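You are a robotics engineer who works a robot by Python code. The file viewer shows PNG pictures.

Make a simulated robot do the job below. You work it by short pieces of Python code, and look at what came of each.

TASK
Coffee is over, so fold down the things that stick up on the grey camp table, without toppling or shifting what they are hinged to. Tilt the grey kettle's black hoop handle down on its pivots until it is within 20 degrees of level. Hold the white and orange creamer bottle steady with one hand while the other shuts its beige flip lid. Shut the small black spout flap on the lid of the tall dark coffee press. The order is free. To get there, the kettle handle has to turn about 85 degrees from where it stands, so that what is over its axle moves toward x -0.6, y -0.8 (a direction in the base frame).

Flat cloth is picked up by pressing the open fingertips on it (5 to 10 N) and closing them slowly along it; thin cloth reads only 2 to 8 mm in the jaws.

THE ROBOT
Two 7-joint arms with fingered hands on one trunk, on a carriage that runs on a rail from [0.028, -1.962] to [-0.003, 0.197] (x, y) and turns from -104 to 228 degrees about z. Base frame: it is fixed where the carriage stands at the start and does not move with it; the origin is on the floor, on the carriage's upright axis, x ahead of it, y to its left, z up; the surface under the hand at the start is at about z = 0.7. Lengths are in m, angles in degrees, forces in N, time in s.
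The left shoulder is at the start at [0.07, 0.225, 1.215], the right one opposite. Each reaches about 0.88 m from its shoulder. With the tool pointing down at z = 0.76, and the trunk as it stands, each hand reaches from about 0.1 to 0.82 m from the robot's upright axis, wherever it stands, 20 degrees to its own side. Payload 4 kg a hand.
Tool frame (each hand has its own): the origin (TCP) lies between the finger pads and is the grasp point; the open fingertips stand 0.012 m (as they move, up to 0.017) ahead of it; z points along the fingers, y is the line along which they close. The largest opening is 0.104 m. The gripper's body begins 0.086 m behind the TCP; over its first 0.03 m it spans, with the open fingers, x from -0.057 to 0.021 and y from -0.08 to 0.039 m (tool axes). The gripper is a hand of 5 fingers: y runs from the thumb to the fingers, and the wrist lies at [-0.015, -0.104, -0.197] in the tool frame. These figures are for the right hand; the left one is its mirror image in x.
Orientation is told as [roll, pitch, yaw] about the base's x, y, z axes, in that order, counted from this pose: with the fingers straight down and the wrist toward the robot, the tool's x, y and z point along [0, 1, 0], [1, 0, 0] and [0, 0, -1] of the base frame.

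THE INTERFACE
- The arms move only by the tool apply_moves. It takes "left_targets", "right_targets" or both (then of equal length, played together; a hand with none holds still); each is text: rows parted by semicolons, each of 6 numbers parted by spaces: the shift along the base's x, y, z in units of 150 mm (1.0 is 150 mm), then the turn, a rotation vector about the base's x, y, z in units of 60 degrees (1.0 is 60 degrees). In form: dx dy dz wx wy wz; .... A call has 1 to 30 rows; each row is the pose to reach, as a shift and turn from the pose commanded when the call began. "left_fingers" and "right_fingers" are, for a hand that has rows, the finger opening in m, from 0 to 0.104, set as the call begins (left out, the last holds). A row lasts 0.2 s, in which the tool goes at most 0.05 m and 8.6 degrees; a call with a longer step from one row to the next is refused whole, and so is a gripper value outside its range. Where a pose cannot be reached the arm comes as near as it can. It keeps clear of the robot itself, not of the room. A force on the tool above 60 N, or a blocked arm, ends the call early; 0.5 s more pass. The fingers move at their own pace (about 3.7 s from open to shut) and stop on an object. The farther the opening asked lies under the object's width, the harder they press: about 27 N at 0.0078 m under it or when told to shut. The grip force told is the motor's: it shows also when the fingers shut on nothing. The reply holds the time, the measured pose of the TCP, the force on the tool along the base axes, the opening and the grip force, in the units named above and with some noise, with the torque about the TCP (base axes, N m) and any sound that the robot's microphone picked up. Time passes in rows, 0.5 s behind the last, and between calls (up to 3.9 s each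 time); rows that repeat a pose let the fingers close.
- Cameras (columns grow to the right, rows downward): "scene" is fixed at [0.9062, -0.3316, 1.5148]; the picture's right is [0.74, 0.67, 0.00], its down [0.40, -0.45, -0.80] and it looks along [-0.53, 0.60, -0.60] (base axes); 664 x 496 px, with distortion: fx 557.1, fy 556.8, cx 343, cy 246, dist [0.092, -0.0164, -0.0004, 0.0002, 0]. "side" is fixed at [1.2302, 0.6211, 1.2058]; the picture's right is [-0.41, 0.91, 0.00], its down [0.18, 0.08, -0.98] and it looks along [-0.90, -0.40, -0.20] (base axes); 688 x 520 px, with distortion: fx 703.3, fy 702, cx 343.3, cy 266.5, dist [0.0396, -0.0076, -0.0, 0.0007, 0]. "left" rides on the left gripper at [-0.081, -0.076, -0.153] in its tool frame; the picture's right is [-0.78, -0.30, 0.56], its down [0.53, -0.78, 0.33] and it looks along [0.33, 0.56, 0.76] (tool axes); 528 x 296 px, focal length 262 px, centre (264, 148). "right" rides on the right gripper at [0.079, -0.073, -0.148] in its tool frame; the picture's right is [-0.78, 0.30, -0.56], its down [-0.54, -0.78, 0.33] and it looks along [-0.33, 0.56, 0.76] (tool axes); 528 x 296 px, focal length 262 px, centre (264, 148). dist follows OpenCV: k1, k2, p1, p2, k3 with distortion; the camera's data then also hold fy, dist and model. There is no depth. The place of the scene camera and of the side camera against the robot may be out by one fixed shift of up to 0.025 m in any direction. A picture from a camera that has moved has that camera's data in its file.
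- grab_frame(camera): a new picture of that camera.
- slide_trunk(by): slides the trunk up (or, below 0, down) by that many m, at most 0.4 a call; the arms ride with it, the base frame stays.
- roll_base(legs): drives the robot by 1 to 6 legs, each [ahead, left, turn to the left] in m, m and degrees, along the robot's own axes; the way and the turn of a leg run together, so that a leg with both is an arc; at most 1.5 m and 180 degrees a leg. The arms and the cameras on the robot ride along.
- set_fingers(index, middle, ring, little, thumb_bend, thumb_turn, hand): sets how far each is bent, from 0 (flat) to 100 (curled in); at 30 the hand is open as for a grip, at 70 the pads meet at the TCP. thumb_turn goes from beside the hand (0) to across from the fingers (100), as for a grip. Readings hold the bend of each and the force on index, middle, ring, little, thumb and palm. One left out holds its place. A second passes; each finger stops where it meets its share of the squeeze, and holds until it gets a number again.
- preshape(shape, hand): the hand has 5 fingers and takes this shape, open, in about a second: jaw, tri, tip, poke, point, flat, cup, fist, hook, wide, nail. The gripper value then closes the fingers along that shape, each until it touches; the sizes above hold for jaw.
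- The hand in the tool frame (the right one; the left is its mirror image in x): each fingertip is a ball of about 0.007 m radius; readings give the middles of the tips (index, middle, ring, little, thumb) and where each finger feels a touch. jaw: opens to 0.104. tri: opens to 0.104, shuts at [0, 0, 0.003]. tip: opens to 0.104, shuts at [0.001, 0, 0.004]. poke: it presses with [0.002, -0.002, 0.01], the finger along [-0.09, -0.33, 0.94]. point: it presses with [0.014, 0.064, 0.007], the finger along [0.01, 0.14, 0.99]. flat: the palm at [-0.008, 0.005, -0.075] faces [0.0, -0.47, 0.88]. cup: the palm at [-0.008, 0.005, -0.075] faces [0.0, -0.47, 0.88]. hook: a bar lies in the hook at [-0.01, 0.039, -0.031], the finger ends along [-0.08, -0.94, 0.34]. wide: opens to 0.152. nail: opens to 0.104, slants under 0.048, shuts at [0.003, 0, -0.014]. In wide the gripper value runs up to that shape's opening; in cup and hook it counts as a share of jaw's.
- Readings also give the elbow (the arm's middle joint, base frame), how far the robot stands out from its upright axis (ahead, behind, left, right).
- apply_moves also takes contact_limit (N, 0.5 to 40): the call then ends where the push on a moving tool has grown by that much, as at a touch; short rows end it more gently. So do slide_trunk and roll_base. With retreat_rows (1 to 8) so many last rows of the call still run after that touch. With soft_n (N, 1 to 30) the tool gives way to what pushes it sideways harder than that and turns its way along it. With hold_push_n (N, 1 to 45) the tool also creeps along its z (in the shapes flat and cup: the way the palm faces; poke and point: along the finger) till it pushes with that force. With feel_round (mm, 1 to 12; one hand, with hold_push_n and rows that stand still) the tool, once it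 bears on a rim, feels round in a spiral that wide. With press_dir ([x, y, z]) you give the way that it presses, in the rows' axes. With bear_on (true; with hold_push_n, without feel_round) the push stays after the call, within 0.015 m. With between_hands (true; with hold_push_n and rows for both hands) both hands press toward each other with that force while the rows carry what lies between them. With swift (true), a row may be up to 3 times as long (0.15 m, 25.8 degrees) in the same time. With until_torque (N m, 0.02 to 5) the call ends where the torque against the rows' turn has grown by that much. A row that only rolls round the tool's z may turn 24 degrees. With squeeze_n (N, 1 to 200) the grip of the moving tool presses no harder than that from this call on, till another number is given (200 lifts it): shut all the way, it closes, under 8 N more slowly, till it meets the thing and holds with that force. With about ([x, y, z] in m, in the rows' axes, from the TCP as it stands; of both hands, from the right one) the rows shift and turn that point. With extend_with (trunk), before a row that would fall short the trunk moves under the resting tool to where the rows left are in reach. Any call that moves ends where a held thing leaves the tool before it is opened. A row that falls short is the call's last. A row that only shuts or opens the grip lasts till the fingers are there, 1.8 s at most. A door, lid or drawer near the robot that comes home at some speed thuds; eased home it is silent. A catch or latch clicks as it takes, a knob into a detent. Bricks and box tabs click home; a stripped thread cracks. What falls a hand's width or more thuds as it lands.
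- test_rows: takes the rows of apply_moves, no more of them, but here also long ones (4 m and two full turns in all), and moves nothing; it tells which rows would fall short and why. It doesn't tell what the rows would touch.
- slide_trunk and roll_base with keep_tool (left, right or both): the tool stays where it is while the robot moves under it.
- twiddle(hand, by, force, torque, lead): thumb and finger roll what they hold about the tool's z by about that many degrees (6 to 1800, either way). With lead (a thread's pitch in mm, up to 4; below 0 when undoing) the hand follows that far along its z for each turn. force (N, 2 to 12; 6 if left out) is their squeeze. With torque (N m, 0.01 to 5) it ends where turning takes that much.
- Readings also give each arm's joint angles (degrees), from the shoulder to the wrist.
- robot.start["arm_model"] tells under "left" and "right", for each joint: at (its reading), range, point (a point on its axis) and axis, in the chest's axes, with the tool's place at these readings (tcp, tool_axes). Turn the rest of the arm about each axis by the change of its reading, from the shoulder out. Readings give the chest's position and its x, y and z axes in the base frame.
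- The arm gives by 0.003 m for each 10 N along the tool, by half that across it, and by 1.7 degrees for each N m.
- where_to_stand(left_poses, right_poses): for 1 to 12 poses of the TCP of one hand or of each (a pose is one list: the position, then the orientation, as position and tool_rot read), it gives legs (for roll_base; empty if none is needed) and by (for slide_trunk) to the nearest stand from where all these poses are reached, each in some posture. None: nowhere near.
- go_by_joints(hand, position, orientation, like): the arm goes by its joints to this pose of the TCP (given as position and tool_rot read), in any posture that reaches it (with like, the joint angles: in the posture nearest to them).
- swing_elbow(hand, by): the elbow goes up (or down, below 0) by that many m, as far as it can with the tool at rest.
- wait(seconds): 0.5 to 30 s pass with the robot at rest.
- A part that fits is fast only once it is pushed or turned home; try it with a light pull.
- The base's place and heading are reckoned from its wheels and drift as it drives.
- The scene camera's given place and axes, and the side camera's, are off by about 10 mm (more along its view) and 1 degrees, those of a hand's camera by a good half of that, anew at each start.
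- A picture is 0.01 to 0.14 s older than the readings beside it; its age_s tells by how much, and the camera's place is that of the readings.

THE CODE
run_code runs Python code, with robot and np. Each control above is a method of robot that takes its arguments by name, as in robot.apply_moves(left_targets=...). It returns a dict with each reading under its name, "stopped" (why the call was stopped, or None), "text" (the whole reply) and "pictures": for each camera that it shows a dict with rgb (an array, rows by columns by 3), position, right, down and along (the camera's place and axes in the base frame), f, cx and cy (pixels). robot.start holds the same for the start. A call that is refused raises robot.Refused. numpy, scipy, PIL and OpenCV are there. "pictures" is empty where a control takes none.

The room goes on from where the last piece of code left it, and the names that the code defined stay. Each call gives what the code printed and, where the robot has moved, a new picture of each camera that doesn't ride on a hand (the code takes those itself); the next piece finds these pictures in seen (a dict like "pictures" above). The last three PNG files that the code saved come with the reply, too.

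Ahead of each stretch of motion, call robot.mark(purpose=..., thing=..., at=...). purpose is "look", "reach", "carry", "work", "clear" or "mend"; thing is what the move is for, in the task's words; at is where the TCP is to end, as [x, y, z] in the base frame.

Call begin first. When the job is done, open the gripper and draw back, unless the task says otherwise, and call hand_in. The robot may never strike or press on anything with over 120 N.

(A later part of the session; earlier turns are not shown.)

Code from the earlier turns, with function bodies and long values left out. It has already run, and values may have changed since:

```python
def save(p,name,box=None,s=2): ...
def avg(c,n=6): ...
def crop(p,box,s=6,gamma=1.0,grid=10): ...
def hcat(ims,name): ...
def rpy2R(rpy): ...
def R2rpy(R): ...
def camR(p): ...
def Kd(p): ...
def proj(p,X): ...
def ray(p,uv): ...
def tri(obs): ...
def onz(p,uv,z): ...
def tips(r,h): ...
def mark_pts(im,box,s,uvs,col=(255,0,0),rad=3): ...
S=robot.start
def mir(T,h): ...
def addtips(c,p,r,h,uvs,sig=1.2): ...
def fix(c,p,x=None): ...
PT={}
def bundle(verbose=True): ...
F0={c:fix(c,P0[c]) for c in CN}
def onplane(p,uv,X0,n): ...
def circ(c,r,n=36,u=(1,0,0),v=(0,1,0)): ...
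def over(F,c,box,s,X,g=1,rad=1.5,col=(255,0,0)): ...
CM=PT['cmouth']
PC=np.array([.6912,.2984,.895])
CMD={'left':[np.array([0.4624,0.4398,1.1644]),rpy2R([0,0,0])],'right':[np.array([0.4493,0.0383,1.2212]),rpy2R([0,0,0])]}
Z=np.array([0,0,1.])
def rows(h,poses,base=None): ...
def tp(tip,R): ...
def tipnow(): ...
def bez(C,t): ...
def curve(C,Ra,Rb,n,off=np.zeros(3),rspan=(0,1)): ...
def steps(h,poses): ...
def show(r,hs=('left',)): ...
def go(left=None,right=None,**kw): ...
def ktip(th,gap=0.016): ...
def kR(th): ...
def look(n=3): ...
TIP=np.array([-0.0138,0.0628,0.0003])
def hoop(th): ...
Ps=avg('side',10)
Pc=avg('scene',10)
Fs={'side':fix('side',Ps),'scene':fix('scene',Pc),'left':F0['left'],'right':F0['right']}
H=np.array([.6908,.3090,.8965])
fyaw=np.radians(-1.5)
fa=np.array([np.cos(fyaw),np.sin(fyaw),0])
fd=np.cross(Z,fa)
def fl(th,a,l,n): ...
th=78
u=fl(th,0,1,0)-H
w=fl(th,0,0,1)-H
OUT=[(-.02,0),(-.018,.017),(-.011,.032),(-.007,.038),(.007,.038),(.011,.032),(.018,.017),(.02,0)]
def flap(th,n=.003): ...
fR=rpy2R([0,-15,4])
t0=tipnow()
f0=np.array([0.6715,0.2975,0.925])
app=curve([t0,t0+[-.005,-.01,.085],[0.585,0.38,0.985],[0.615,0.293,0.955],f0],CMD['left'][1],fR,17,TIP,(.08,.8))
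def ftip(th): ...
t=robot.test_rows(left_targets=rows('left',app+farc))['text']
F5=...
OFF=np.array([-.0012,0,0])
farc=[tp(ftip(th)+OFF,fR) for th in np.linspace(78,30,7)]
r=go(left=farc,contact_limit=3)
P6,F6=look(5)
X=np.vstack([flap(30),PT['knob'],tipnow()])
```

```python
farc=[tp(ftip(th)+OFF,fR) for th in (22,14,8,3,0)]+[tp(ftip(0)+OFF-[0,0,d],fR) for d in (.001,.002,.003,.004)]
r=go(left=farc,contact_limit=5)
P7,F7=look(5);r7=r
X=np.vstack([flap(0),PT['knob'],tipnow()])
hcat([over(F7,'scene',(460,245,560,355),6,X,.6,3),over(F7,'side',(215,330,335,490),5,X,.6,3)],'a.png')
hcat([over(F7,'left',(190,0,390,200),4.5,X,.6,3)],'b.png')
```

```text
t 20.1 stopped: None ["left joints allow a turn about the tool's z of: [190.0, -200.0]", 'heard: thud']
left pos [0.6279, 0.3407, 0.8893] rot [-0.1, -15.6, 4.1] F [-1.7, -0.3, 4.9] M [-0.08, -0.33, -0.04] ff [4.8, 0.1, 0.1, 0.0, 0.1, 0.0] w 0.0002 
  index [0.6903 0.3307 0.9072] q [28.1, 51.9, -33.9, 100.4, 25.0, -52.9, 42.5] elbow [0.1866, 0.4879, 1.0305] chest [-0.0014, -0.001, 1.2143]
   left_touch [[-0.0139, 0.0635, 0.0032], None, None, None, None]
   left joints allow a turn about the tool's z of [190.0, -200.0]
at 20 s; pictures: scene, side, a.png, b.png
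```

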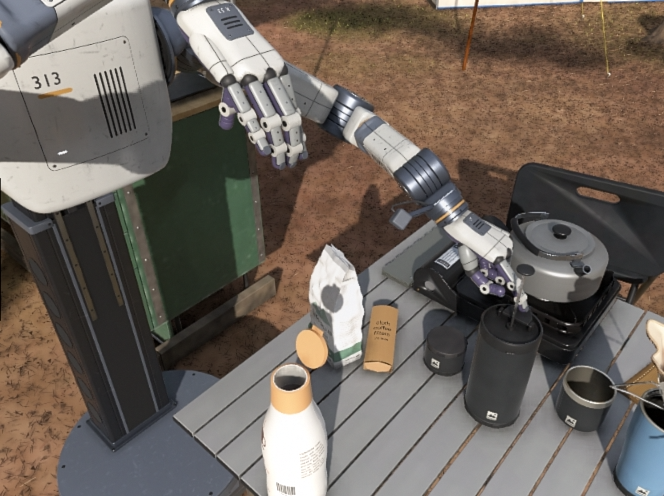

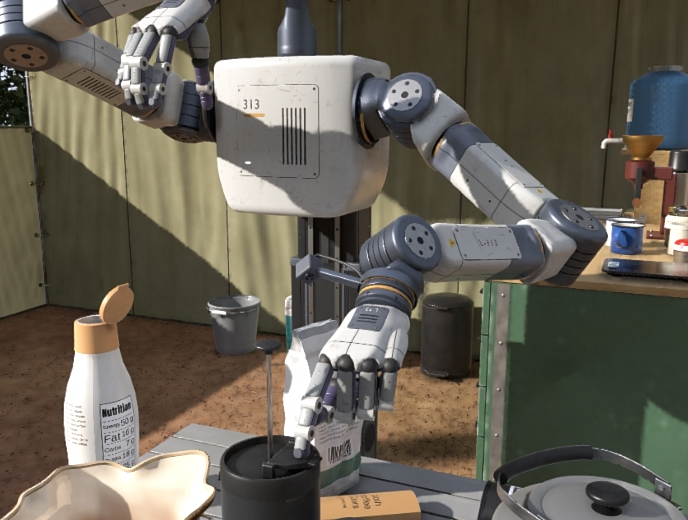

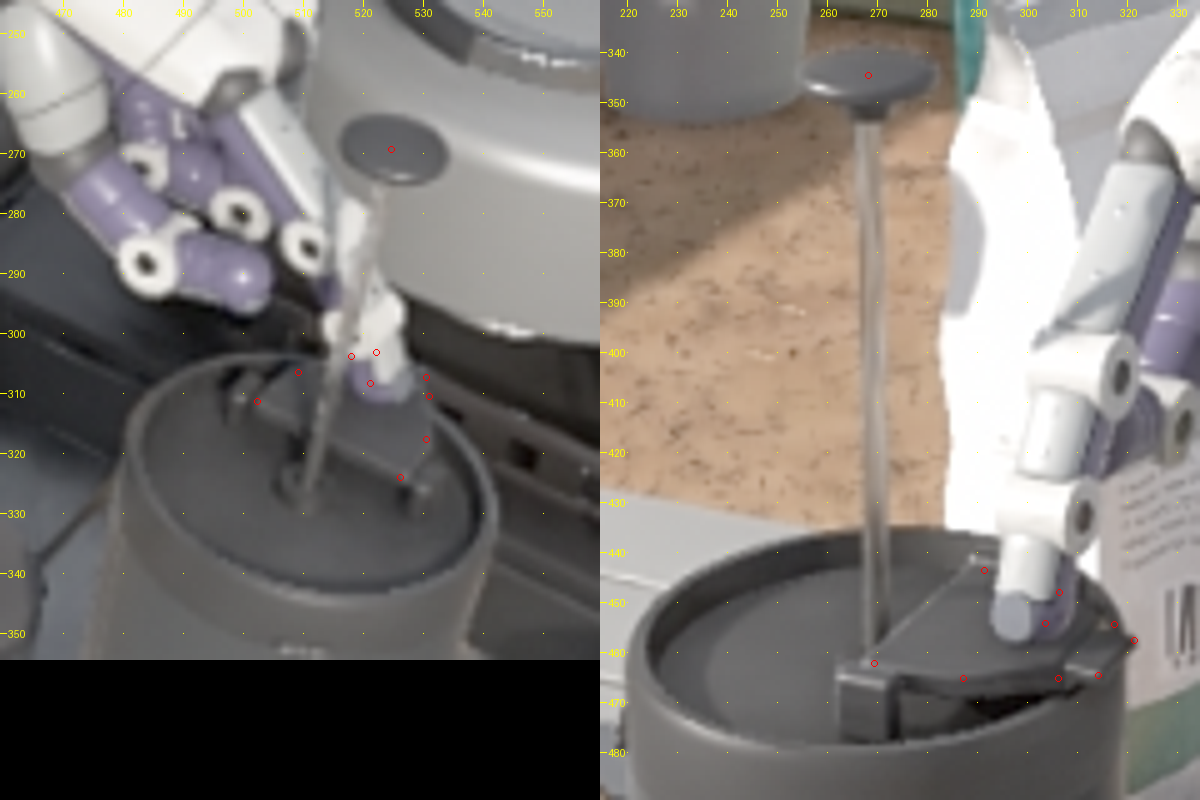

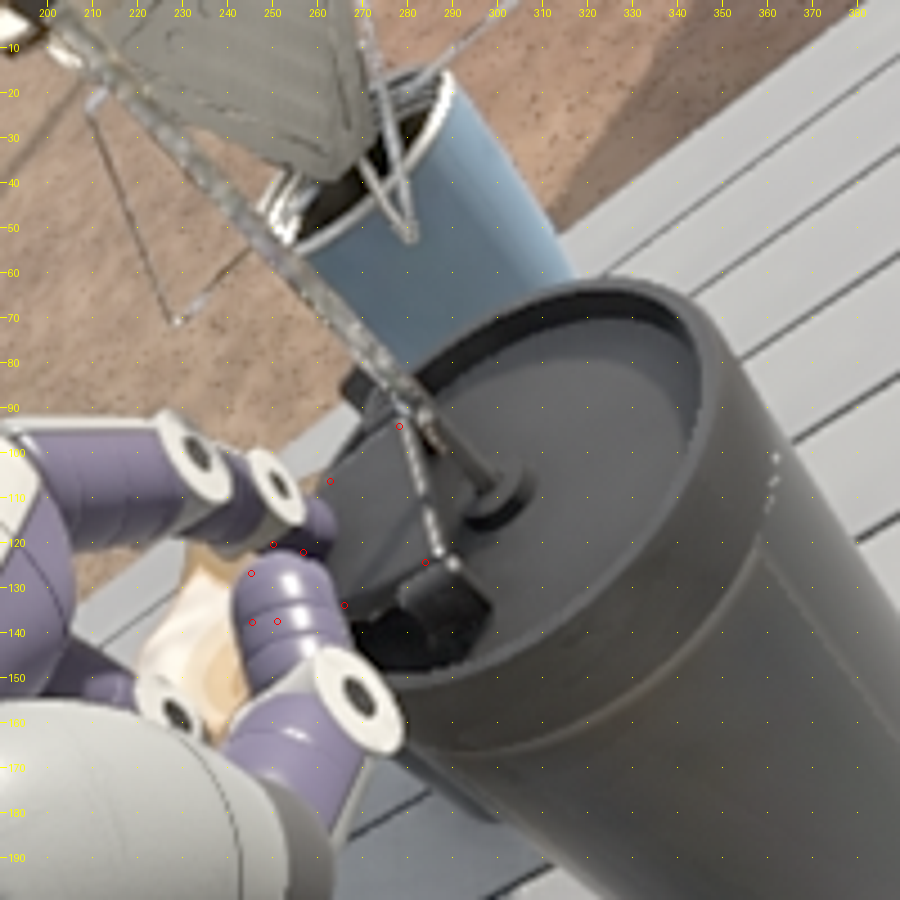

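```python
# bottle profile from silhouettes
def sil(c,uv):
    o,v=ray(F0[c],uv);d=CM[:2]-o[:2];t=d@v[:2]/(v[:2]@v[:2]);X=o+t*v
    return round(np.linalg.norm(X[:2]-CM[:2]),4),round(X[2],3)
for c,uvs in (('side',[(69,380),(131,380),(65,400),(137,400),(63.5,420),(138.5,420),(65,440),(138.5,440),(68,462),(139,455)]),('scene',[(262,430),(326,430),(262,450),(327,450),(265,470),(326.5,470),(267,490),(325.5,490)])):
    print(c,[sil(c,uv) for uv in uvs])
RL=rpy2R([0,0,0]);pl=np.array(S['left_position'])
for n,a,b in (('thumbIP',(425.5,72),(295,269)),('DIP',(481,93),(251.5,122.5)),('PIP',(477.7,76.5),(236,116))):
    X,e=tri([(F0['scene'],a),(F0['left'],b)]);print(n,RL.T@(X-pl),e)
cd=CM-PT['ctab'];cd[2]=0;cd/=np.linalg.norm(cd);ca=np.cross(cd,Z)
CH=CM-.0255*cd+[0,0,.001]
def cl(th,a,l,n):
    t=np.radians(th);return CH+a*ca+l*(np.cos(t)*cd+np.sin(t)*Z)+n*(-np.sin(t)*cd+np.cos(t)*Z)
def lid(th):
    return np.array([cl(th,.0245*np.cos(t),.0255+.0245*np.sin(t),n) for t in np.linspace(0,2*np.pi,24,endpoint=False) for n in (0,.005)])
d=PT['ctab']-CH;print(cd,np.degrees(np.arctan2(d[2],d@cd)),np.linalg.norm(d))
X=lid(112)
hcat([over(F0,'scene',(265,315,335,400),7,X,1,2),over(F0,'side',(70,275,140,360),7,X,1,2),over(F0,'right',(195,160,250,225),7,X,1,2)],'a.png')
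def gR(a,tilt):
    a=np.radians(a);t=np.radians(tilt)
    z=np.array([np.cos(a)*np.cos(t),np.sin(a)*np.cos(t),-np.sin(t)]);y=np.array([np.sin(a),-np.cos(a),0]);return np.array([np.cross(y,z),y,z]).T
for a,tilt in ((65,0),(75,10),(85,15),(55,10)):
    Rg=gR(a,tilt);g=np.array([CM[0],CM[1],.815])+.004*Rg[:,2];pre=g-.085*Rg[:,2]
    p0=CMD['right'][0]
    rp=curve([p0,[.44,-.2,1.17],pre-.17*Rg[:,2]+[0,0,.02],pre],CMD['right'][1],Rg,24,rspan=(0,.9))
    print(a,tilt,steps('right',rp),robot.test_rows(right_targets=rows('right',rp+[(g,Rg)]))['text'])
```

```text
side [(np.float64(0.0361), np.float64(0.874)), (np.float64(0.0382), np.float64(0.864)), (np.float64(0.0426), np.float64(0.848)), (np.float64(0.0441), np.float64(0.836)), (np.float64(0.0462), np.float64(0.822)), (np.float64(0.0445), np.float64(0.807)), (np.float64(0.0463), np.float64(0.795)), (np.float64(0.043), np.float64(0.779)), (np.float64(0.0449), np.float64(0.764)), (np.float64(0.0425), np.float64(0.758))]
scene [(np.float64(0.0416), np.float64(0.855)), (np.float64(0.0443), np.float64(0.841)), (np.float64(0.0447), np.float64(0.812)), (np.float64(0.0454), np.float64(0.795)), (np.float64(0.0438), np.float64(0.764)), (np.float64(0.0444), np.float64(0.746)), (np.float64(0.0442), np.float64(0.713)), (np.float64(0.0426), np.float64(0.693))]
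thumbIP [-0.0098 -0.0537 -0.0176] [array([-0.2,  0.1]), array([-0.7, -0.3])]
DIP [-0.0143  0.0522 -0.0115] [array([-0.2,  0.2]), array([-0.6, -0.2])]
PIP [-0.0165  0.0434 -0.0353] [array([-0.2,  0.2]), array([-0.5, -0.2])]
[-0.0532 -0.9986  0.    ] 115.39482557496522 0.05539098021512875
65 0 (np.float64(0.032402673698358316), np.float64(5.8889166486045275)) right hand would fall short: row 10, 11 (row 10: joint 4 at its end (1 is at the shoulder); short by 0.011 m and 2.0 degrees; another posture of the arm reaches the last pose; with extend_with the robot looks for a place from which the rows are in reach)
right fingertips at the last pose, as now bent (base frame): [[0.606, -0.05, 0.821], [0.607, -0.049, 0.804], [0.606, -0.053, 0.787], [0.596, -0.069, 0.772], [0.499, -0.001, 0.815]]
75 10 (np.float64(0.03178546241734677), np.float64(5.156735303100899)) every row is in reach
right fingertips at the last pose, as now bent (base frame): [[0.609, -0.039, 0.82], [0.609, -0.041, 0.803], [0.607, -0.048, 0.787], [0.6, -0.068, 0.775], [0.495, -0.01, 0.814]]
85 15 (np.float64(0.03157913181565897), np.float64(4.774286979370256)) every row is in reach
right fingertips at the last pose, as now bent (base frame): [[0.609, -0.028, 0.819], [0.61, -0.032, 0.802], [0.609, -0.04, 0.787], [0.605, -0.062, 0.777], [0.492, -0.021, 0.813]]
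55 10 (np.float64(0.031112802138076323), np.float64(5.472321311125979)) right hand would fall short: row 10, 11, 12, 13, 14, 15, 16, 17, 18, 19, 20, 21, 22 (row 10: joint 4 at its end (1 is at the shoulder); short by 0.031 m and 5.0 degrees; another posture of the arm reaches the last pose; with extend_with the robot looks for a place from which the rows are in reach)
right fingertips at the last pose, as now bent (base frame): [[0.603, -0.058, 0.82], [0.602, -0.06, 0.803], [0.598, -0.066, 0.787], [0.584, -0.082, 0.775], [0.505, 0.007, 0.814]]
at 20 s; pictures: scene, side, a.png
```

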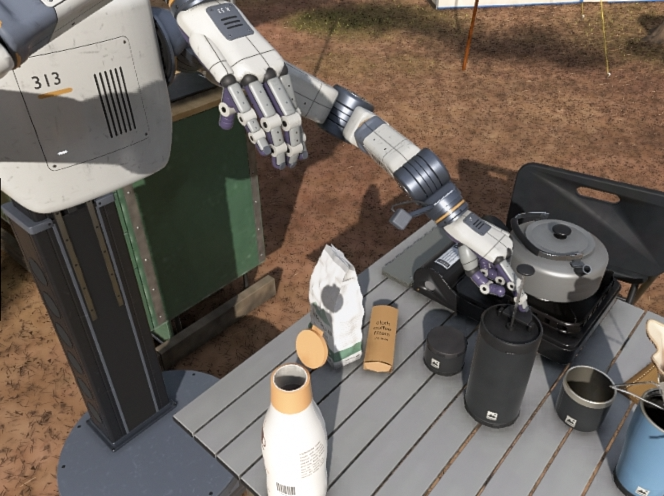

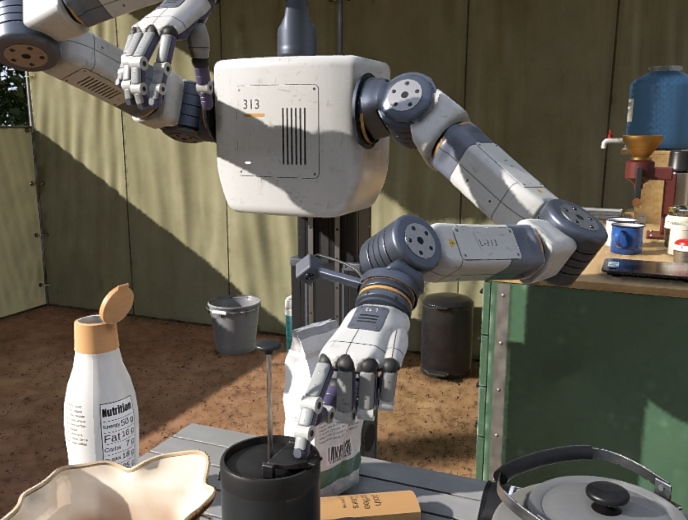

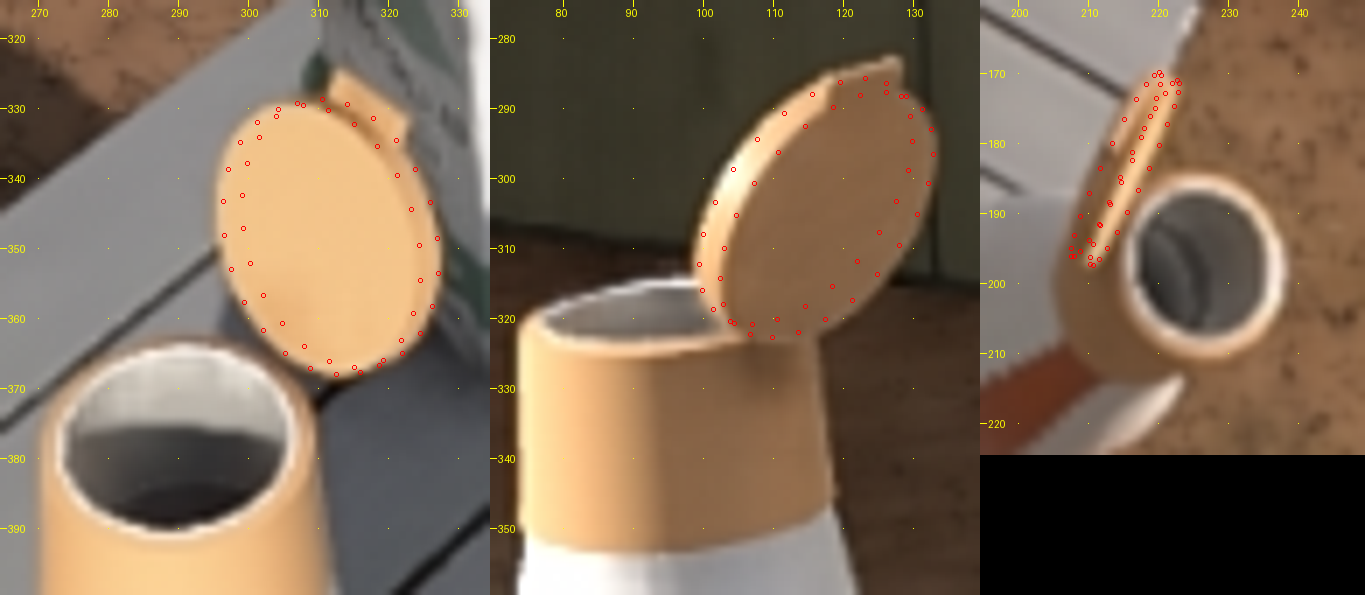

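```python
Rg=gR(78,10);g=np.array([CM[0],CM[1],.838])+.001*Rg[:,2];pre=g-.075*Rg[:,2]
p0=CMD['right'][0]
N=22
rp=curve([p0,[.47,-.17,1.16],pre-.13*Rg[:,2]+[0,0,.04],pre],CMD['right'][1],Rg,N,rspan=(0,.88))
def cR(th): return rpy2R([0,-18+14*np.clip((112-th)/112,0,1),-38])
def ctip(th,n=.0125): return cl(th,0,.040-.003*np.clip((60-th)/60,0,1),n)
c0=ctip(112,.036)+[0,0,.008]
t0=tipnow()
lp=curve([t0,t0+[0,.006,.075],[.575,.37,1.0],[.565,.2,1.01],c0],CMD['left'][1],cR(112),N,TIP,(.15,.9))
print(steps('right',rp),steps('left',lp))
import itertools
def boxpts(lo,hi): return np.array(list(itertools.product(*[np.linspace(a,b,7) for a,b in zip(lo,hi)])))
BW=np.vstack([boxpts([-.058,-.092,-.129],[.024,.094,.011]),boxpts([.06,-.093,-.168],[.1,-.053,-.128])])
BP=np.vstack([boxpts([-.027,-.052,-.129],[.058,.045,-.018]),boxpts([-.025,.04,-.09],[-.004,.07,.007]),boxpts([-.101,-.096,-.173],[-.061,-.056,-.133])])
def dcyl(X,c,r,z0,z1):
    a=np.maximum(np.linalg.norm(X[:,:2]-c[:2],axis=1)-r,0);b=np.maximum(np.maximum(X[:,2]-z1,z0-X[:,2]),0);return np.hypot(a,b).min()
for i,((p,R),(q,Q)) in enumerate(zip(rp,lp)):
    X=p+BW@R.T;Y=q+BP@Q.T
    print(i,p,'bottle %.3f'%min(dcyl(X,CM,.046,.7,.96),dcyl(X,PT['ctab'],.03,.95,1.005)),'|',q+Q@TIP,'rod %.3f knob %.3f bag %.3f lid %.3f'%(dcyl(Y,PC,.002,.89,1),dcyl(Y,PC,.012,.995,1.005),dcyl(Y,np.array([.417,.21]),.06,.7,.94),dcyl(Y,PT['ctab'],.003,.98,1.003)),'hands %.3f'%np.linalg.norm(X[::5,None]-Y[None,::5],axis=2).min())
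carc=[tp(ctip(th),cR(th)) for th in np.linspace(112,0,6)]
print(robot.test_rows(right_targets=rows('right',rp+[(g,Rg)]*6),left_targets=rows('left',lp+carc))['text'])
```

```text
(np.float64(0.03109413746727831), np.float64(5.7218209424771596)) (np.float64(0.021633076891560927), np.float64(3.500606761738312))
0 [0.4501 0.0308 1.2189] bottle 0.202 | [0.6899 0.3326 0.9087] rod 0.021 knob 0.016 bag 0.066 lid 0.214 hands 0.246
1 [0.4513 0.0193 1.215 ] bottle 0.197 | [0.6881 0.3337 0.9183] rod 0.022 knob 0.016 bag 0.074 lid 0.216 hands 0.247
2 [0.453  0.0046 1.2092] bottle 0.191 | [0.6837 0.3352 0.9303] rod 0.024 knob 0.018 bag 0.083 lid 0.218 hands 0.251
3 [ 0.4551 -0.0128  1.2012] bottle 0.184 | [0.6754 0.3364 0.9436] rod 0.026 knob 0.023 bag 0.094 lid 0.222 hands 0.257
4 [ 0.4578 -0.0322  1.1906] bottle 0.177 | [0.6631 0.3359 0.9568] rod 0.031 knob 0.028 bag 0.105 lid 0.227 hands 0.268
5 [ 0.4609 -0.0528  1.1771] bottle 0.169 | [0.6477 0.3316 0.9688] rod 0.039 knob 0.036 bag 0.098 lid 0.236 hands 0.286
6 [ 0.4646 -0.0737  1.1607] bottle 0.161 | [0.6309 0.322  0.9789] rod 0.051 knob 0.046 bag 0.086 lid 0.243 hands 0.296
7 [ 0.4688 -0.0942  1.1412] bottle 0.153 | [0.615  0.307  0.9865] rod 0.066 knob 0.057 bag 0.073 lid 0.247 hands 0.303
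8 [ 0.4734 -0.1134  1.1188] bottle 0.146 | [0.6015 0.2876 0.9917] rod 0.078 knob 0.068 bag 0.060 lid 0.248 hands 0.309
9 [ 0.4784 -0.1306  1.0939] bottle 0.132 | [0.5905 0.2655 0.9949] rod 0.091 knob 0.082 bag 0.050 lid 0.236 hands 0.311
10 [ 0.4838 -0.1452  1.067 ] bottle 0.120 | [0.5819 0.2418 0.9967] rod 0.108 knob 0.098 bag 0.043 lid 0.211 hands 0.312
11 [ 0.4895 -0.1565  1.0386] bottle 0.107 | [0.5752 0.2175 0.9974] rod 0.112 knob 0.102 bag 0.042 lid 0.185 hands 0.313
12 [ 0.4954 -0.1642  1.0095] bottle 0.095 | [0.57   0.1931 0.9973] rod 0.117 knob 0.106 bag 0.041 lid 0.160 hands 0.312
13 [ 0.5014 -0.1678  0.9805] bottle 0.085 | [0.566  0.1693 0.9964] rod 0.125 knob 0.114 bag 0.040 lid 0.135 hands 0.311
14 [ 0.5074 -0.1673  0.9526] bottle 0.078 | [0.563  0.1463 0.995 ] rod 0.136 knob 0.126 bag 0.038 lid 0.112 hands 0.295
15 [ 0.5132 -0.1627  0.9268] bottle 0.073 | [0.5606 0.1247 0.9933] rod 0.148 knob 0.138 bag 0.036 lid 0.090 hands 0.274
16 [ 0.5187 -0.1544  0.9041] bottle 0.065 | [0.5587 0.1047 0.9913] rod 0.162 knob 0.152 bag 0.034 lid 0.070 hands 0.251
17 [ 0.5236 -0.1434  0.8855] bottle 0.054 | [0.5572 0.0868 0.9892] rod 0.176 knob 0.166 bag 0.033 lid 0.052 hands 0.229
18 [ 0.5278 -0.1311  0.8712] bottle 0.041 | [0.5561 0.0713 0.9871] rod 0.188 knob 0.178 bag 0.035 lid 0.036 hands 0.209
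19 [ 0.5311 -0.1193  0.8611] bottle 0.029 | [0.5552 0.0586 0.9852] rod 0.199 knob 0.189 bag 0.039 lid 0.023 hands 0.191
20 [ 0.5335 -0.1093  0.8546] bottle 0.019 | [0.5545 0.0489 0.9836] rod 0.207 knob 0.197 bag 0.042 lid 0.014 hands 0.179
21 [ 0.535  -0.1025  0.8508] bottle 0.012 | [0.5541 0.0426 0.9826] rod 0.212 knob 0.202 bag 0.044 lid 0.008 hands 0.170
every row is in reach
left fingertips at the last pose, as now bent (base frame): [[0.551, -0.044, 0.965], [0.506, 0.021, 1.016], [0.514, 0.034, 1.022], [0.52, 0.045, 1.026], [0.521, -0.025, 0.988]]
right fingertips at the last pose, as now bent (base frame): [[0.608, -0.039, 0.843], [0.609, -0.041, 0.826], [0.607, -0.047, 0.81], [0.601, -0.068, 0.799], [0.493, -0.016, 0.837]]
at 20 s; pictures: scene, side
```

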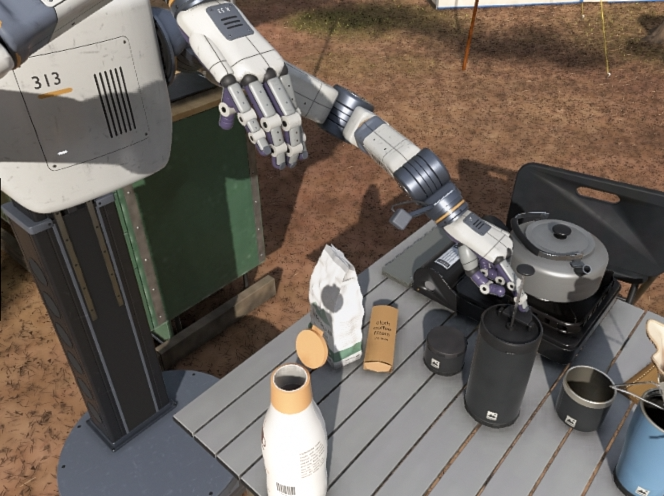

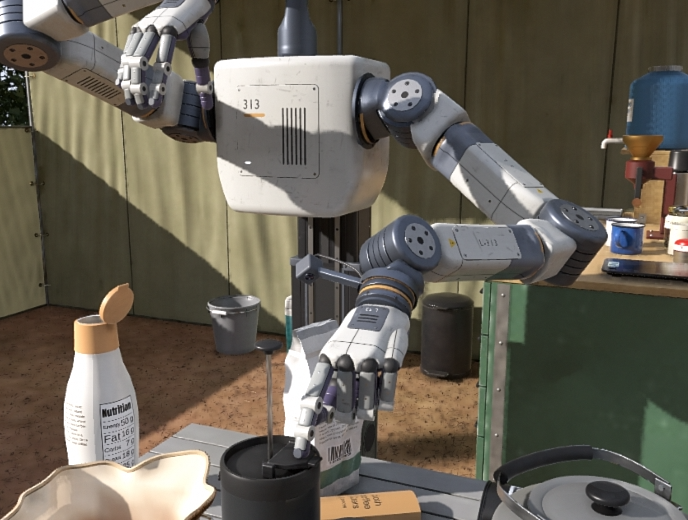

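```python
robot.mark(purpose="reach",thing="white and orange creamer bottle",at=g.round(4).tolist())
r=robot.preshape(shape='wide',hand='right');show(r,['right'])
r=go(left=lp,right=rp)
print(r['right_fingertips'],r['right_bend'])
P8,F8=look(4);r8=r
X=np.vstack([lid(112)[::3],circ([CM[0],CM[1],.838],.044,18),tips(r,'right'),tipnow()])
hcat([over(F8,'scene',(150,270,380,496),3.2,X,1,2),over(F8,'side',(0,220,230,480),3,X,1,2)],'a.png')
hcat([over(F8,'right',(0,0,528,296),2.4,X,1,2)],'b.png')
hcat([over(F8,'scene',(475,285,555,355),7,flap(0),.55,3),over(F8,'side',(215,420,335,490),7,flap(0),.55,3)],'c.png')
```

```text
t 21.0 stopped: None []
right pos [0.4489, 0.0388, 1.2215] rot [0.0, 0.1, 0.0] F [-0.2, 0.5, -0.4] M [0.0, 0.03, 0.02] ff [0.0, 0.1, 0.0, 0.1, 0.0, 0.1] w 0.1501 
  index [0.5312 0.045  1.235 ] q [108.9, 12.9, -71.7, 107.4, -103.3, 108.2, -90.4] elbow [0.3837, -0.2795, 1.3322] chest [-0.0013, -0.001, 1.2142]
t 26.0 stopped: None ["left joints allow a turn about the tool's z of: [210.0, -80.0]", "right joints allow a turn about the tool's z of: [360.0, -130.0]"]
left pos [0.5159, 0.0896, 0.9631] rot [0.1, -17.9, -38.0] F [-1.0, 1.3, 0.4] M [0.02, 0.01, -0.01] ff [0.0, 0.1, 0.0, 0.0, 0.0, 0.0] w 0.0961 
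  index [0.5544 0.0434 0.9824] q [35.9, 44.4, -44.6, 124.5, 39.6, -58.9, 23.8] elbow [0.2292, 0.453, 1.0196] chest [-0.0006, -0.0001, 1.2147]
   left joints allow a turn about the tool's z of [210.0, -80.0]
right pos [0.5344, -0.1023, 0.8513] rot [80.0, 0.1, -12.1] F [-0.4, -0.1, 0.0] M [0.03, 0.02, -0.01] ff [0.1, 0.0, 0.0, 0.0, 0.0, 0.1] w 0.1513 
  index [ 0.6134 -0.132   0.86  ] q [16.4, 45.7, -51.8, 95.7, -138.5, -9.3, -94.9] elbow [0.1527, -0.4538, 0.9793] chest [-0.0006, -0.0001, 1.2147]
   right joints allow a turn about the tool's z of [360.0, -130.0]
[[0.0065, 0.0835, -0.0138], [-0.0112, 0.0832, -0.0129], [-0.0284, 0.0846, -0.017], [-0.046, 0.0765, -0.038], [-0.0001, -0.0841, -0.0156]] [14.0, 16.0, 13.0, 0.0, 0.0, 100.0]
at 26 s; pictures: scene, side, a.png, b.png, c.png
```

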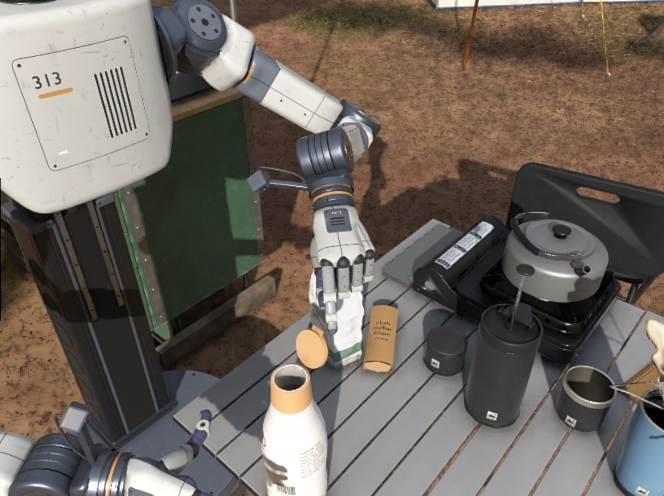

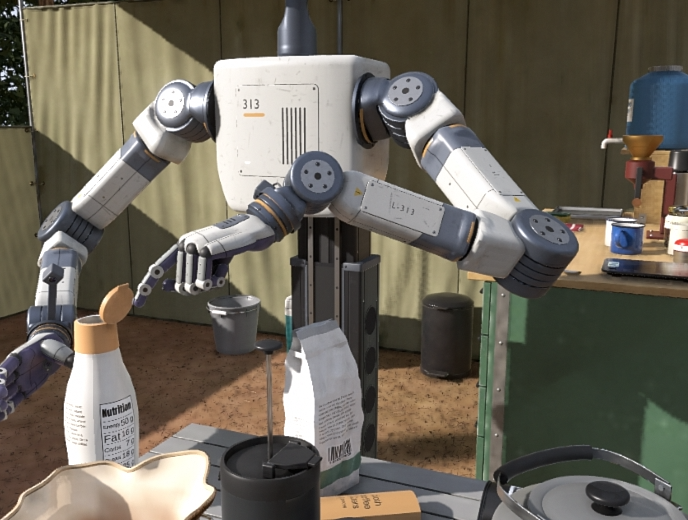

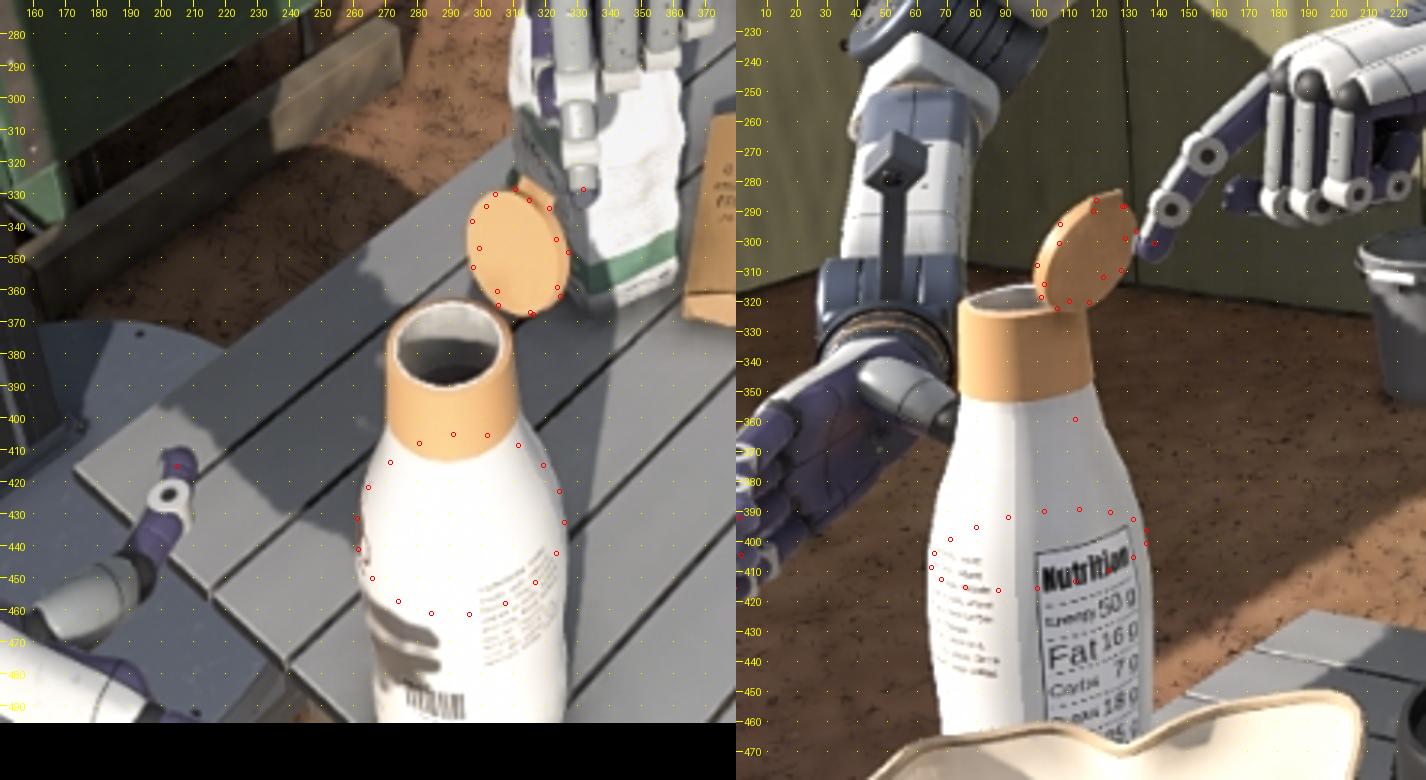

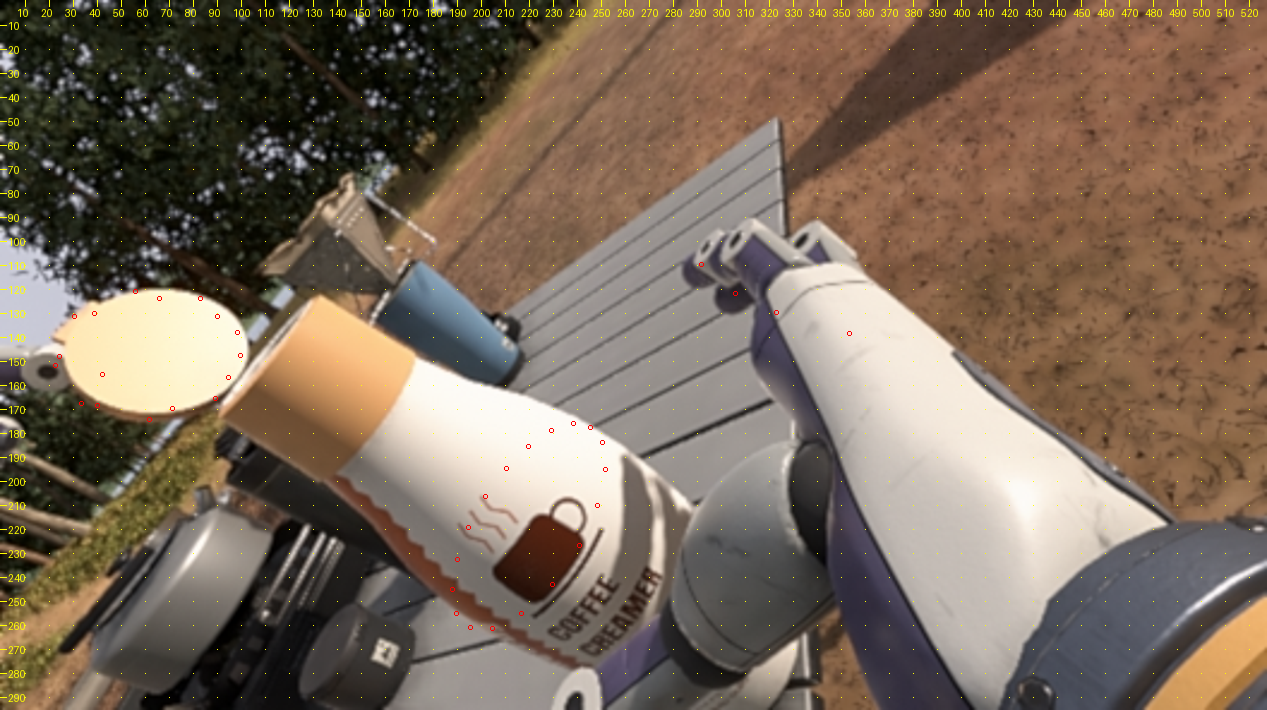

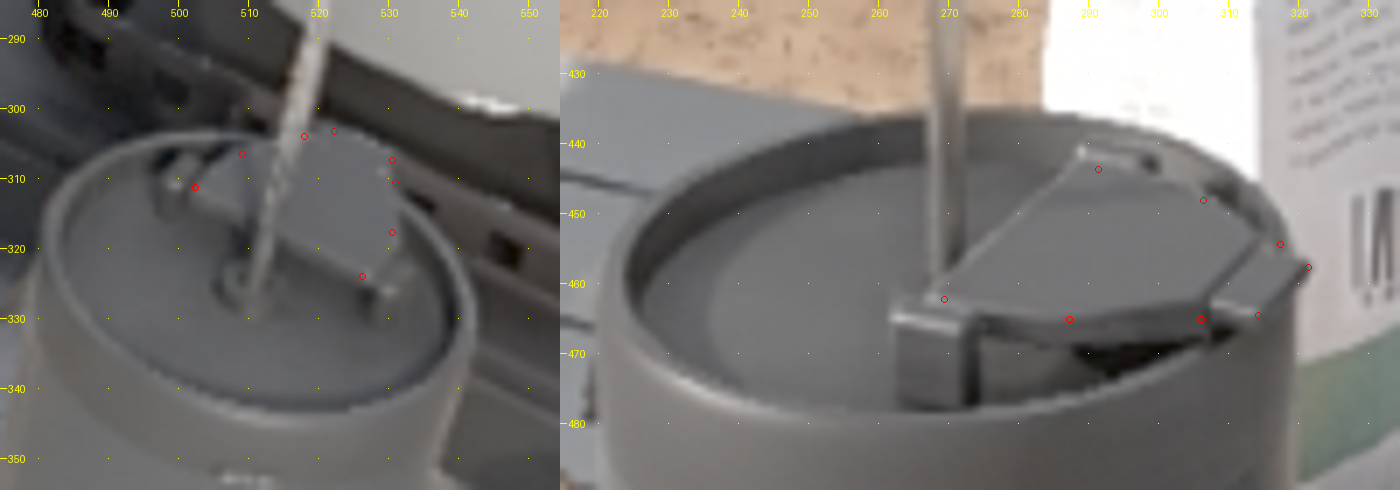

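```python
g=np.array([.551,-.032,.838])+.003*Rg[:,2]
robot.mark(purpose="reach",thing="white and orange creamer bottle",at=g.round(4).tolist())
r=go(right=curve([pre,g],Rg,Rg,7),right_fingers=0.125)
print(r['right_fingertips'])
if not r['stopped'] and max(r['right_finger forces'])<0.5:
    r=go(right=[(g,Rg)]*5,right_fingers=0.0,squeeze_n=10)
    print(r['right_fingertips'],r['right_bend'],r['right_gripper_force'])
P9,F9=look(4);r9=r
X=np.vstack([lid(112)[::3],circ(CM,.0245,18),tips(r,'right'),tipnow()])
hcat([over(F9,'scene',(200,300,380,496),4,X,1,2),over(F9,'side',(0,260,200,480),3.6,X,1,2)],'a.png')
hcat([over(F9,'right',(0,0,528,296),2.4,X,1,2)],'b.png')
hcat([over(F9,'left',(0,0,528,296),2.4,X,1,2)],'c.png')
```

```text
t 27.9 stopped: None ["right joints allow a turn about the tool's z of: [230.0, -130.0]"]
right pos [0.5515, -0.0294, 0.8377] rot [80.0, 0.1, -12.1] F [0.8, -0.2, 0.1] M [-0.01, 0.0, -0.02] ff [0.0, 0.0, 0.0, 0.0, 0.0, 0.1] w 0.124 
  index [ 0.6182 -0.0471  0.8437] q [16.3, 32.3, -48.6, 90.6, -140.9, -3.0, -101.0] elbow [0.1656, -0.3917, 0.9363] chest [-0.0006, -0.0001, 1.2147]
   right joints allow a turn about the tool's z of [230.0, -130.0]
[[0.0055, 0.0689, -0.0043], [-0.0107, 0.0697, -0.0024], [-0.0274, 0.0704, -0.0056], [-0.0432, 0.0635, -0.0243], [0.0009, -0.0701, -0.0034]]
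t 30.9 stopped: None ["right joints allow a turn about the tool's z of: [230.0, -130.0]"]
right pos [0.5511, -0.0291, 0.8377] rot [79.9, 0.0, -12.2] F [0.1, -0.1, 0.2] M [-0.08, -0.02, -0.05] ff [4.9, 2.8, 1.6, 0.7, 10.6, 0.0] w 0.0794 
  index [ 0.5932 -0.0331  0.8431] q [16.1, 32.2, -48.5, 90.6, -141.0, -2.9, -101.2] elbow [0.1672, -0.3939, 0.9336] chest [-0.0009, -0.0, 1.2147]
   right_mean force [0.07, -0.13, 0.26]
   right_touch [[0.005, 0.0375, 0.001], [-0.0114, 0.0413, 0.0026], [-0.0269, 0.0405, 0.0011], [-0.0417, 0.0382, -0.0116], [0.0008, -0.045, -0.0061]]
   right joints allow a turn about the tool's z of [230.0, -130.0]
[[0.0062, 0.042, 0.004], [-0.0108, 0.0457, 0.0039], [-0.0287, 0.0442, -0.0005], [-0.0422, 0.0432, -0.012], [0.0007, -0.05, 0.0027]] [43.0, 40.0, 41.0, 44.0, 38.0, 98.0] 10.0
at 31 s; pictures: scene, side, a.png, b.png, c.png
```

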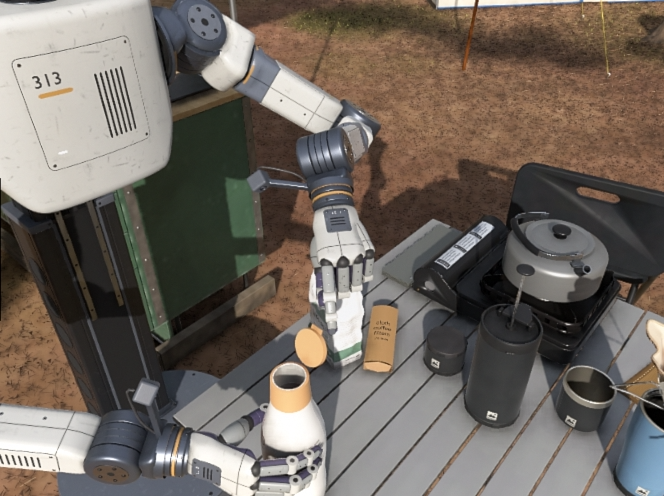

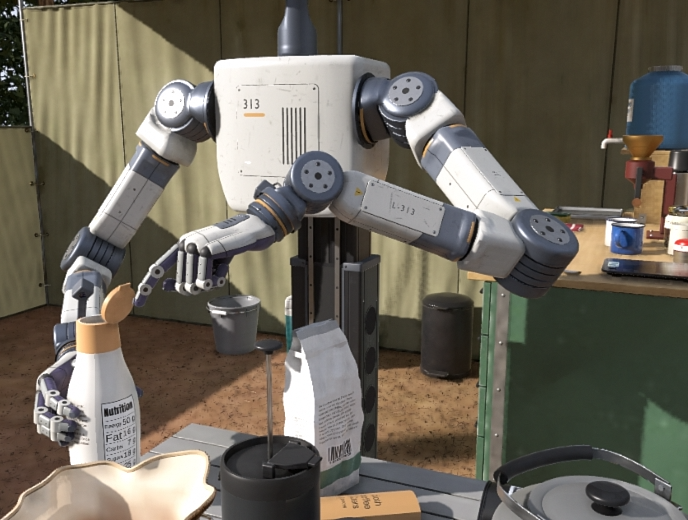

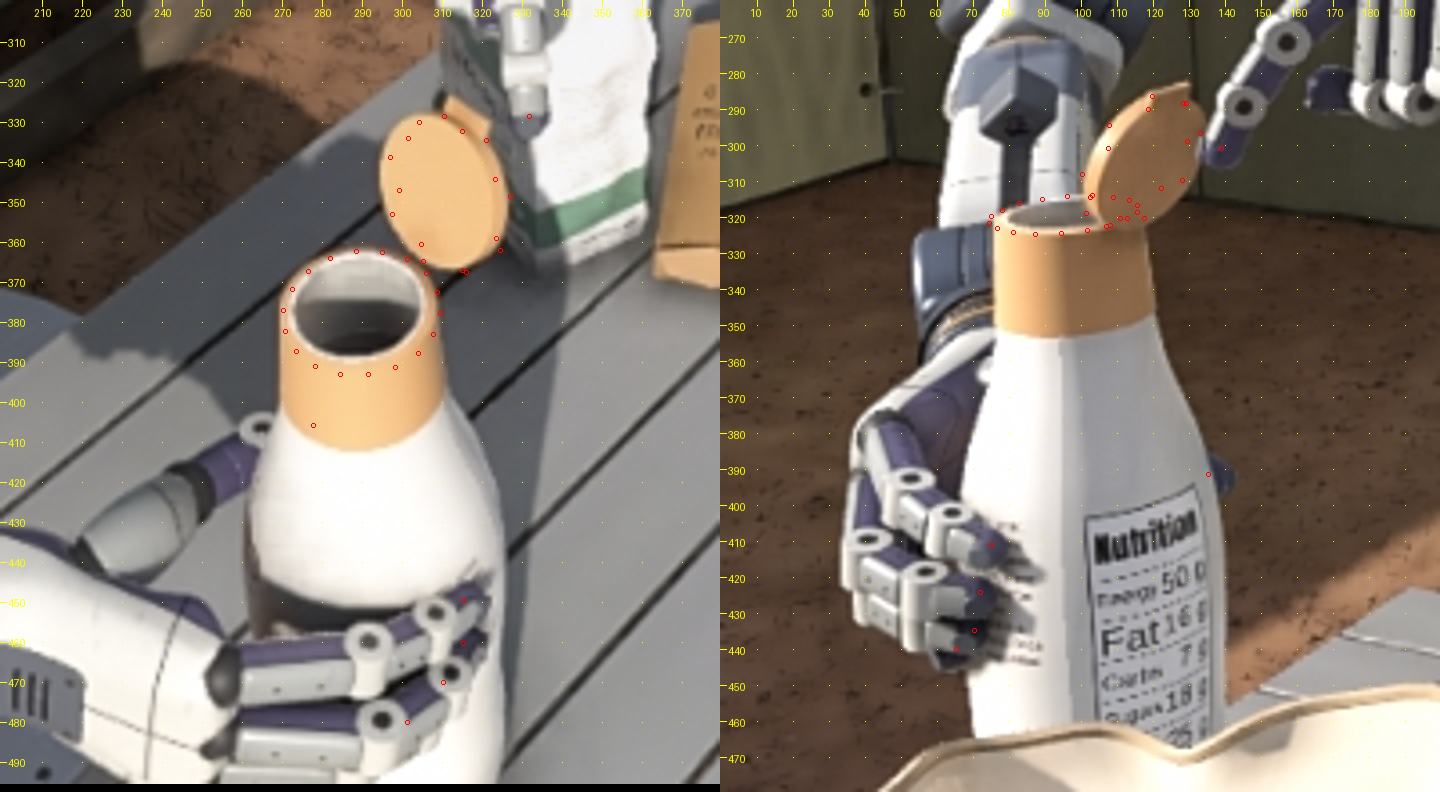

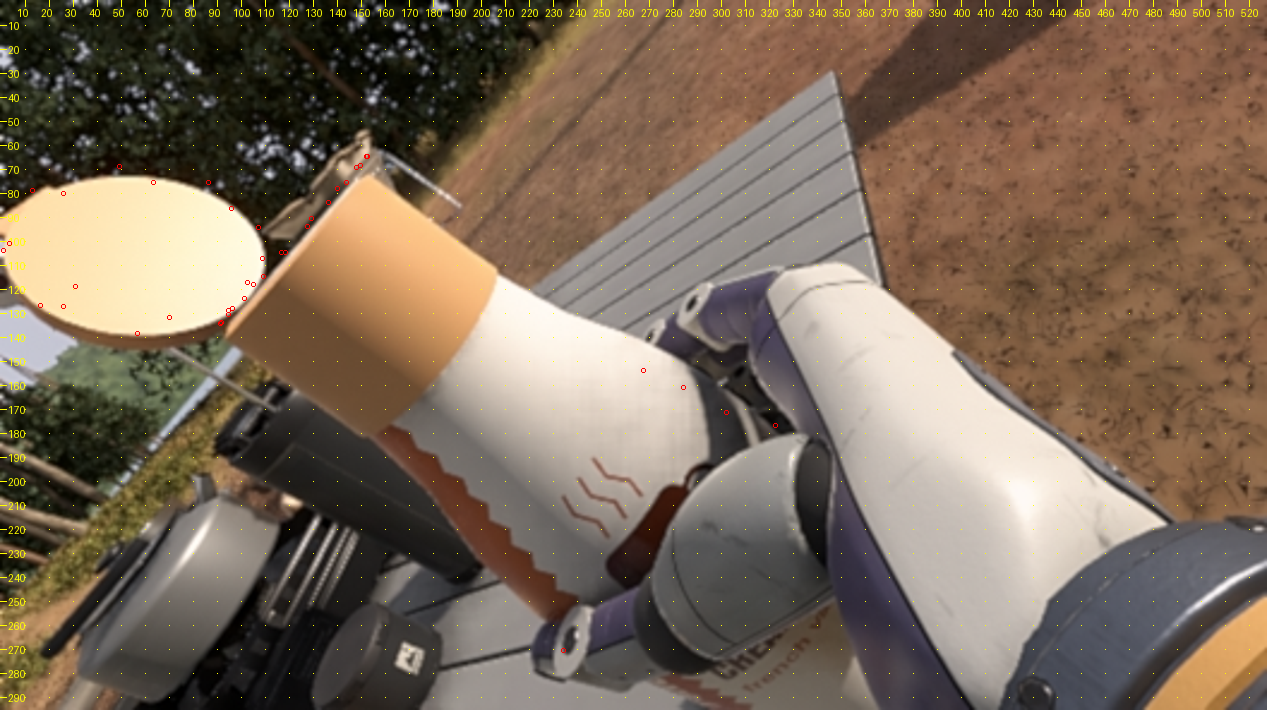

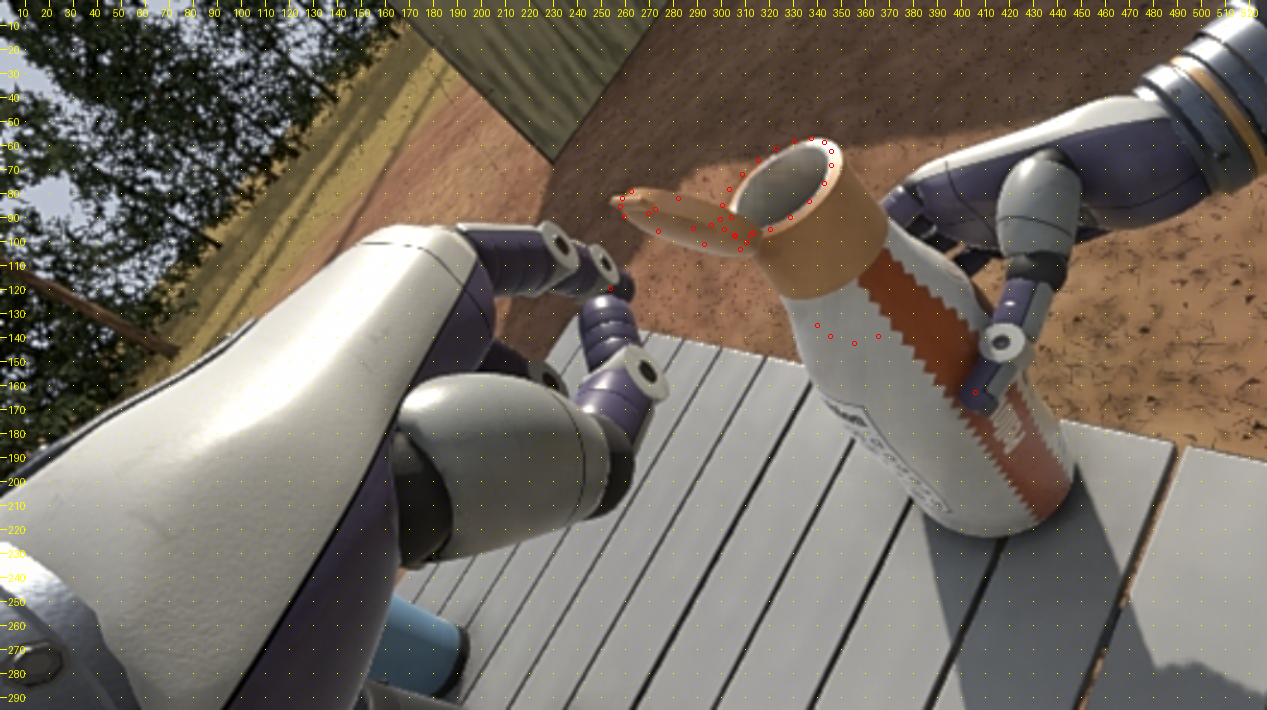

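```python
CM0=CM.copy()
m1=tri([(F9['scene'],(288.6,375.3)),(F9['side'],(96.7,318.8))])[0];m0=tri([(F9['scene'],(289.8,377.2)),(F9['side'],(95,319.2))])[0]
print(m1-m0)
CM=CM0+(m1-m0)*[1,1,0];CH=CM-.0255*cd+[0,0,.001]
carc=[tp(ctip(112,.024)+[0,0,.003],cR(112))]+[tp(ctip(th),cR(th)) for th in np.linspace(112,14,15)]
robot.mark(purpose="work",thing="beige flip lid of the creamer bottle",at=tp(ctip(0),cR(0))[0].round(4).tolist())
r=go(left=carc,contact_limit=6);show(r,['right'])
P10,F10=look(4);r10=r
X=np.vstack([lid(14)[::3],tipnow()])
hcat([over(F10,'scene',(240,310,340,430),6,X,1,2),over(F10,'side',(50,260,160,380),6,X,1,2)],'a.png')
hcat([over(F10,'right',(40,0,280,200),4,X,1,2)],'b.png')
```

```text
[-0.0027  0.0007  0.0002]
t 35.2 stopped: None ["left joints allow a turn about the tool's z of: [210.0, -50.0]"]
left pos [0.5061, 0.0103, 0.9671] rot [0.1, -5.8, -37.8] F [0.4, 0.3, 0.6] M [-0.01, -0.02, 0.0] ff [0.1, 0.0, 0.1, 0.0, 0.0, 0.0] w 0.0961 
  index [ 0.547  -0.0375  0.9736] q [47.3, 26.9, -52.6, 117.8, 38.2, -80.4, 29.3] elbow [0.3095, 0.3664, 1.0142] chest [-0.0009, -0.0001, 1.2147]
   left joints allow a turn about the tool's z of [210.0, -50.0]
t 35.2 stopped: None ["left joints allow a turn about the tool's z of: [210.0, -50.0]"]
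right pos [0.5512, -0.0291, 0.8378] rot [79.9, 0.0, -12.2] F [-1.5, 0.8, 1.6] M [-0.03, -0.06, -0.04] ff [4.6, 2.5, 1.6, 0.7, 10.4, 0.0] w 0.0788 
  index [ 0.5933 -0.0331  0.8432] q [16.2, 32.2, -48.5, 90.7, -141.0, -2.9, -101.1] elbow [0.1672, -0.3939, 0.9336] chest [-0.0009, -0.0001, 1.2147]
   right_touch [[0.0052, 0.0384, 0.0017], [-0.0123, 0.041, 0.003], [-0.0265, 0.0402, 0.0012], [-0.0417, 0.0381, -0.0103], [0.0004, -0.0455, -0.0054]]
at 35 s; pictures: scene, side, a.png, b.png
```

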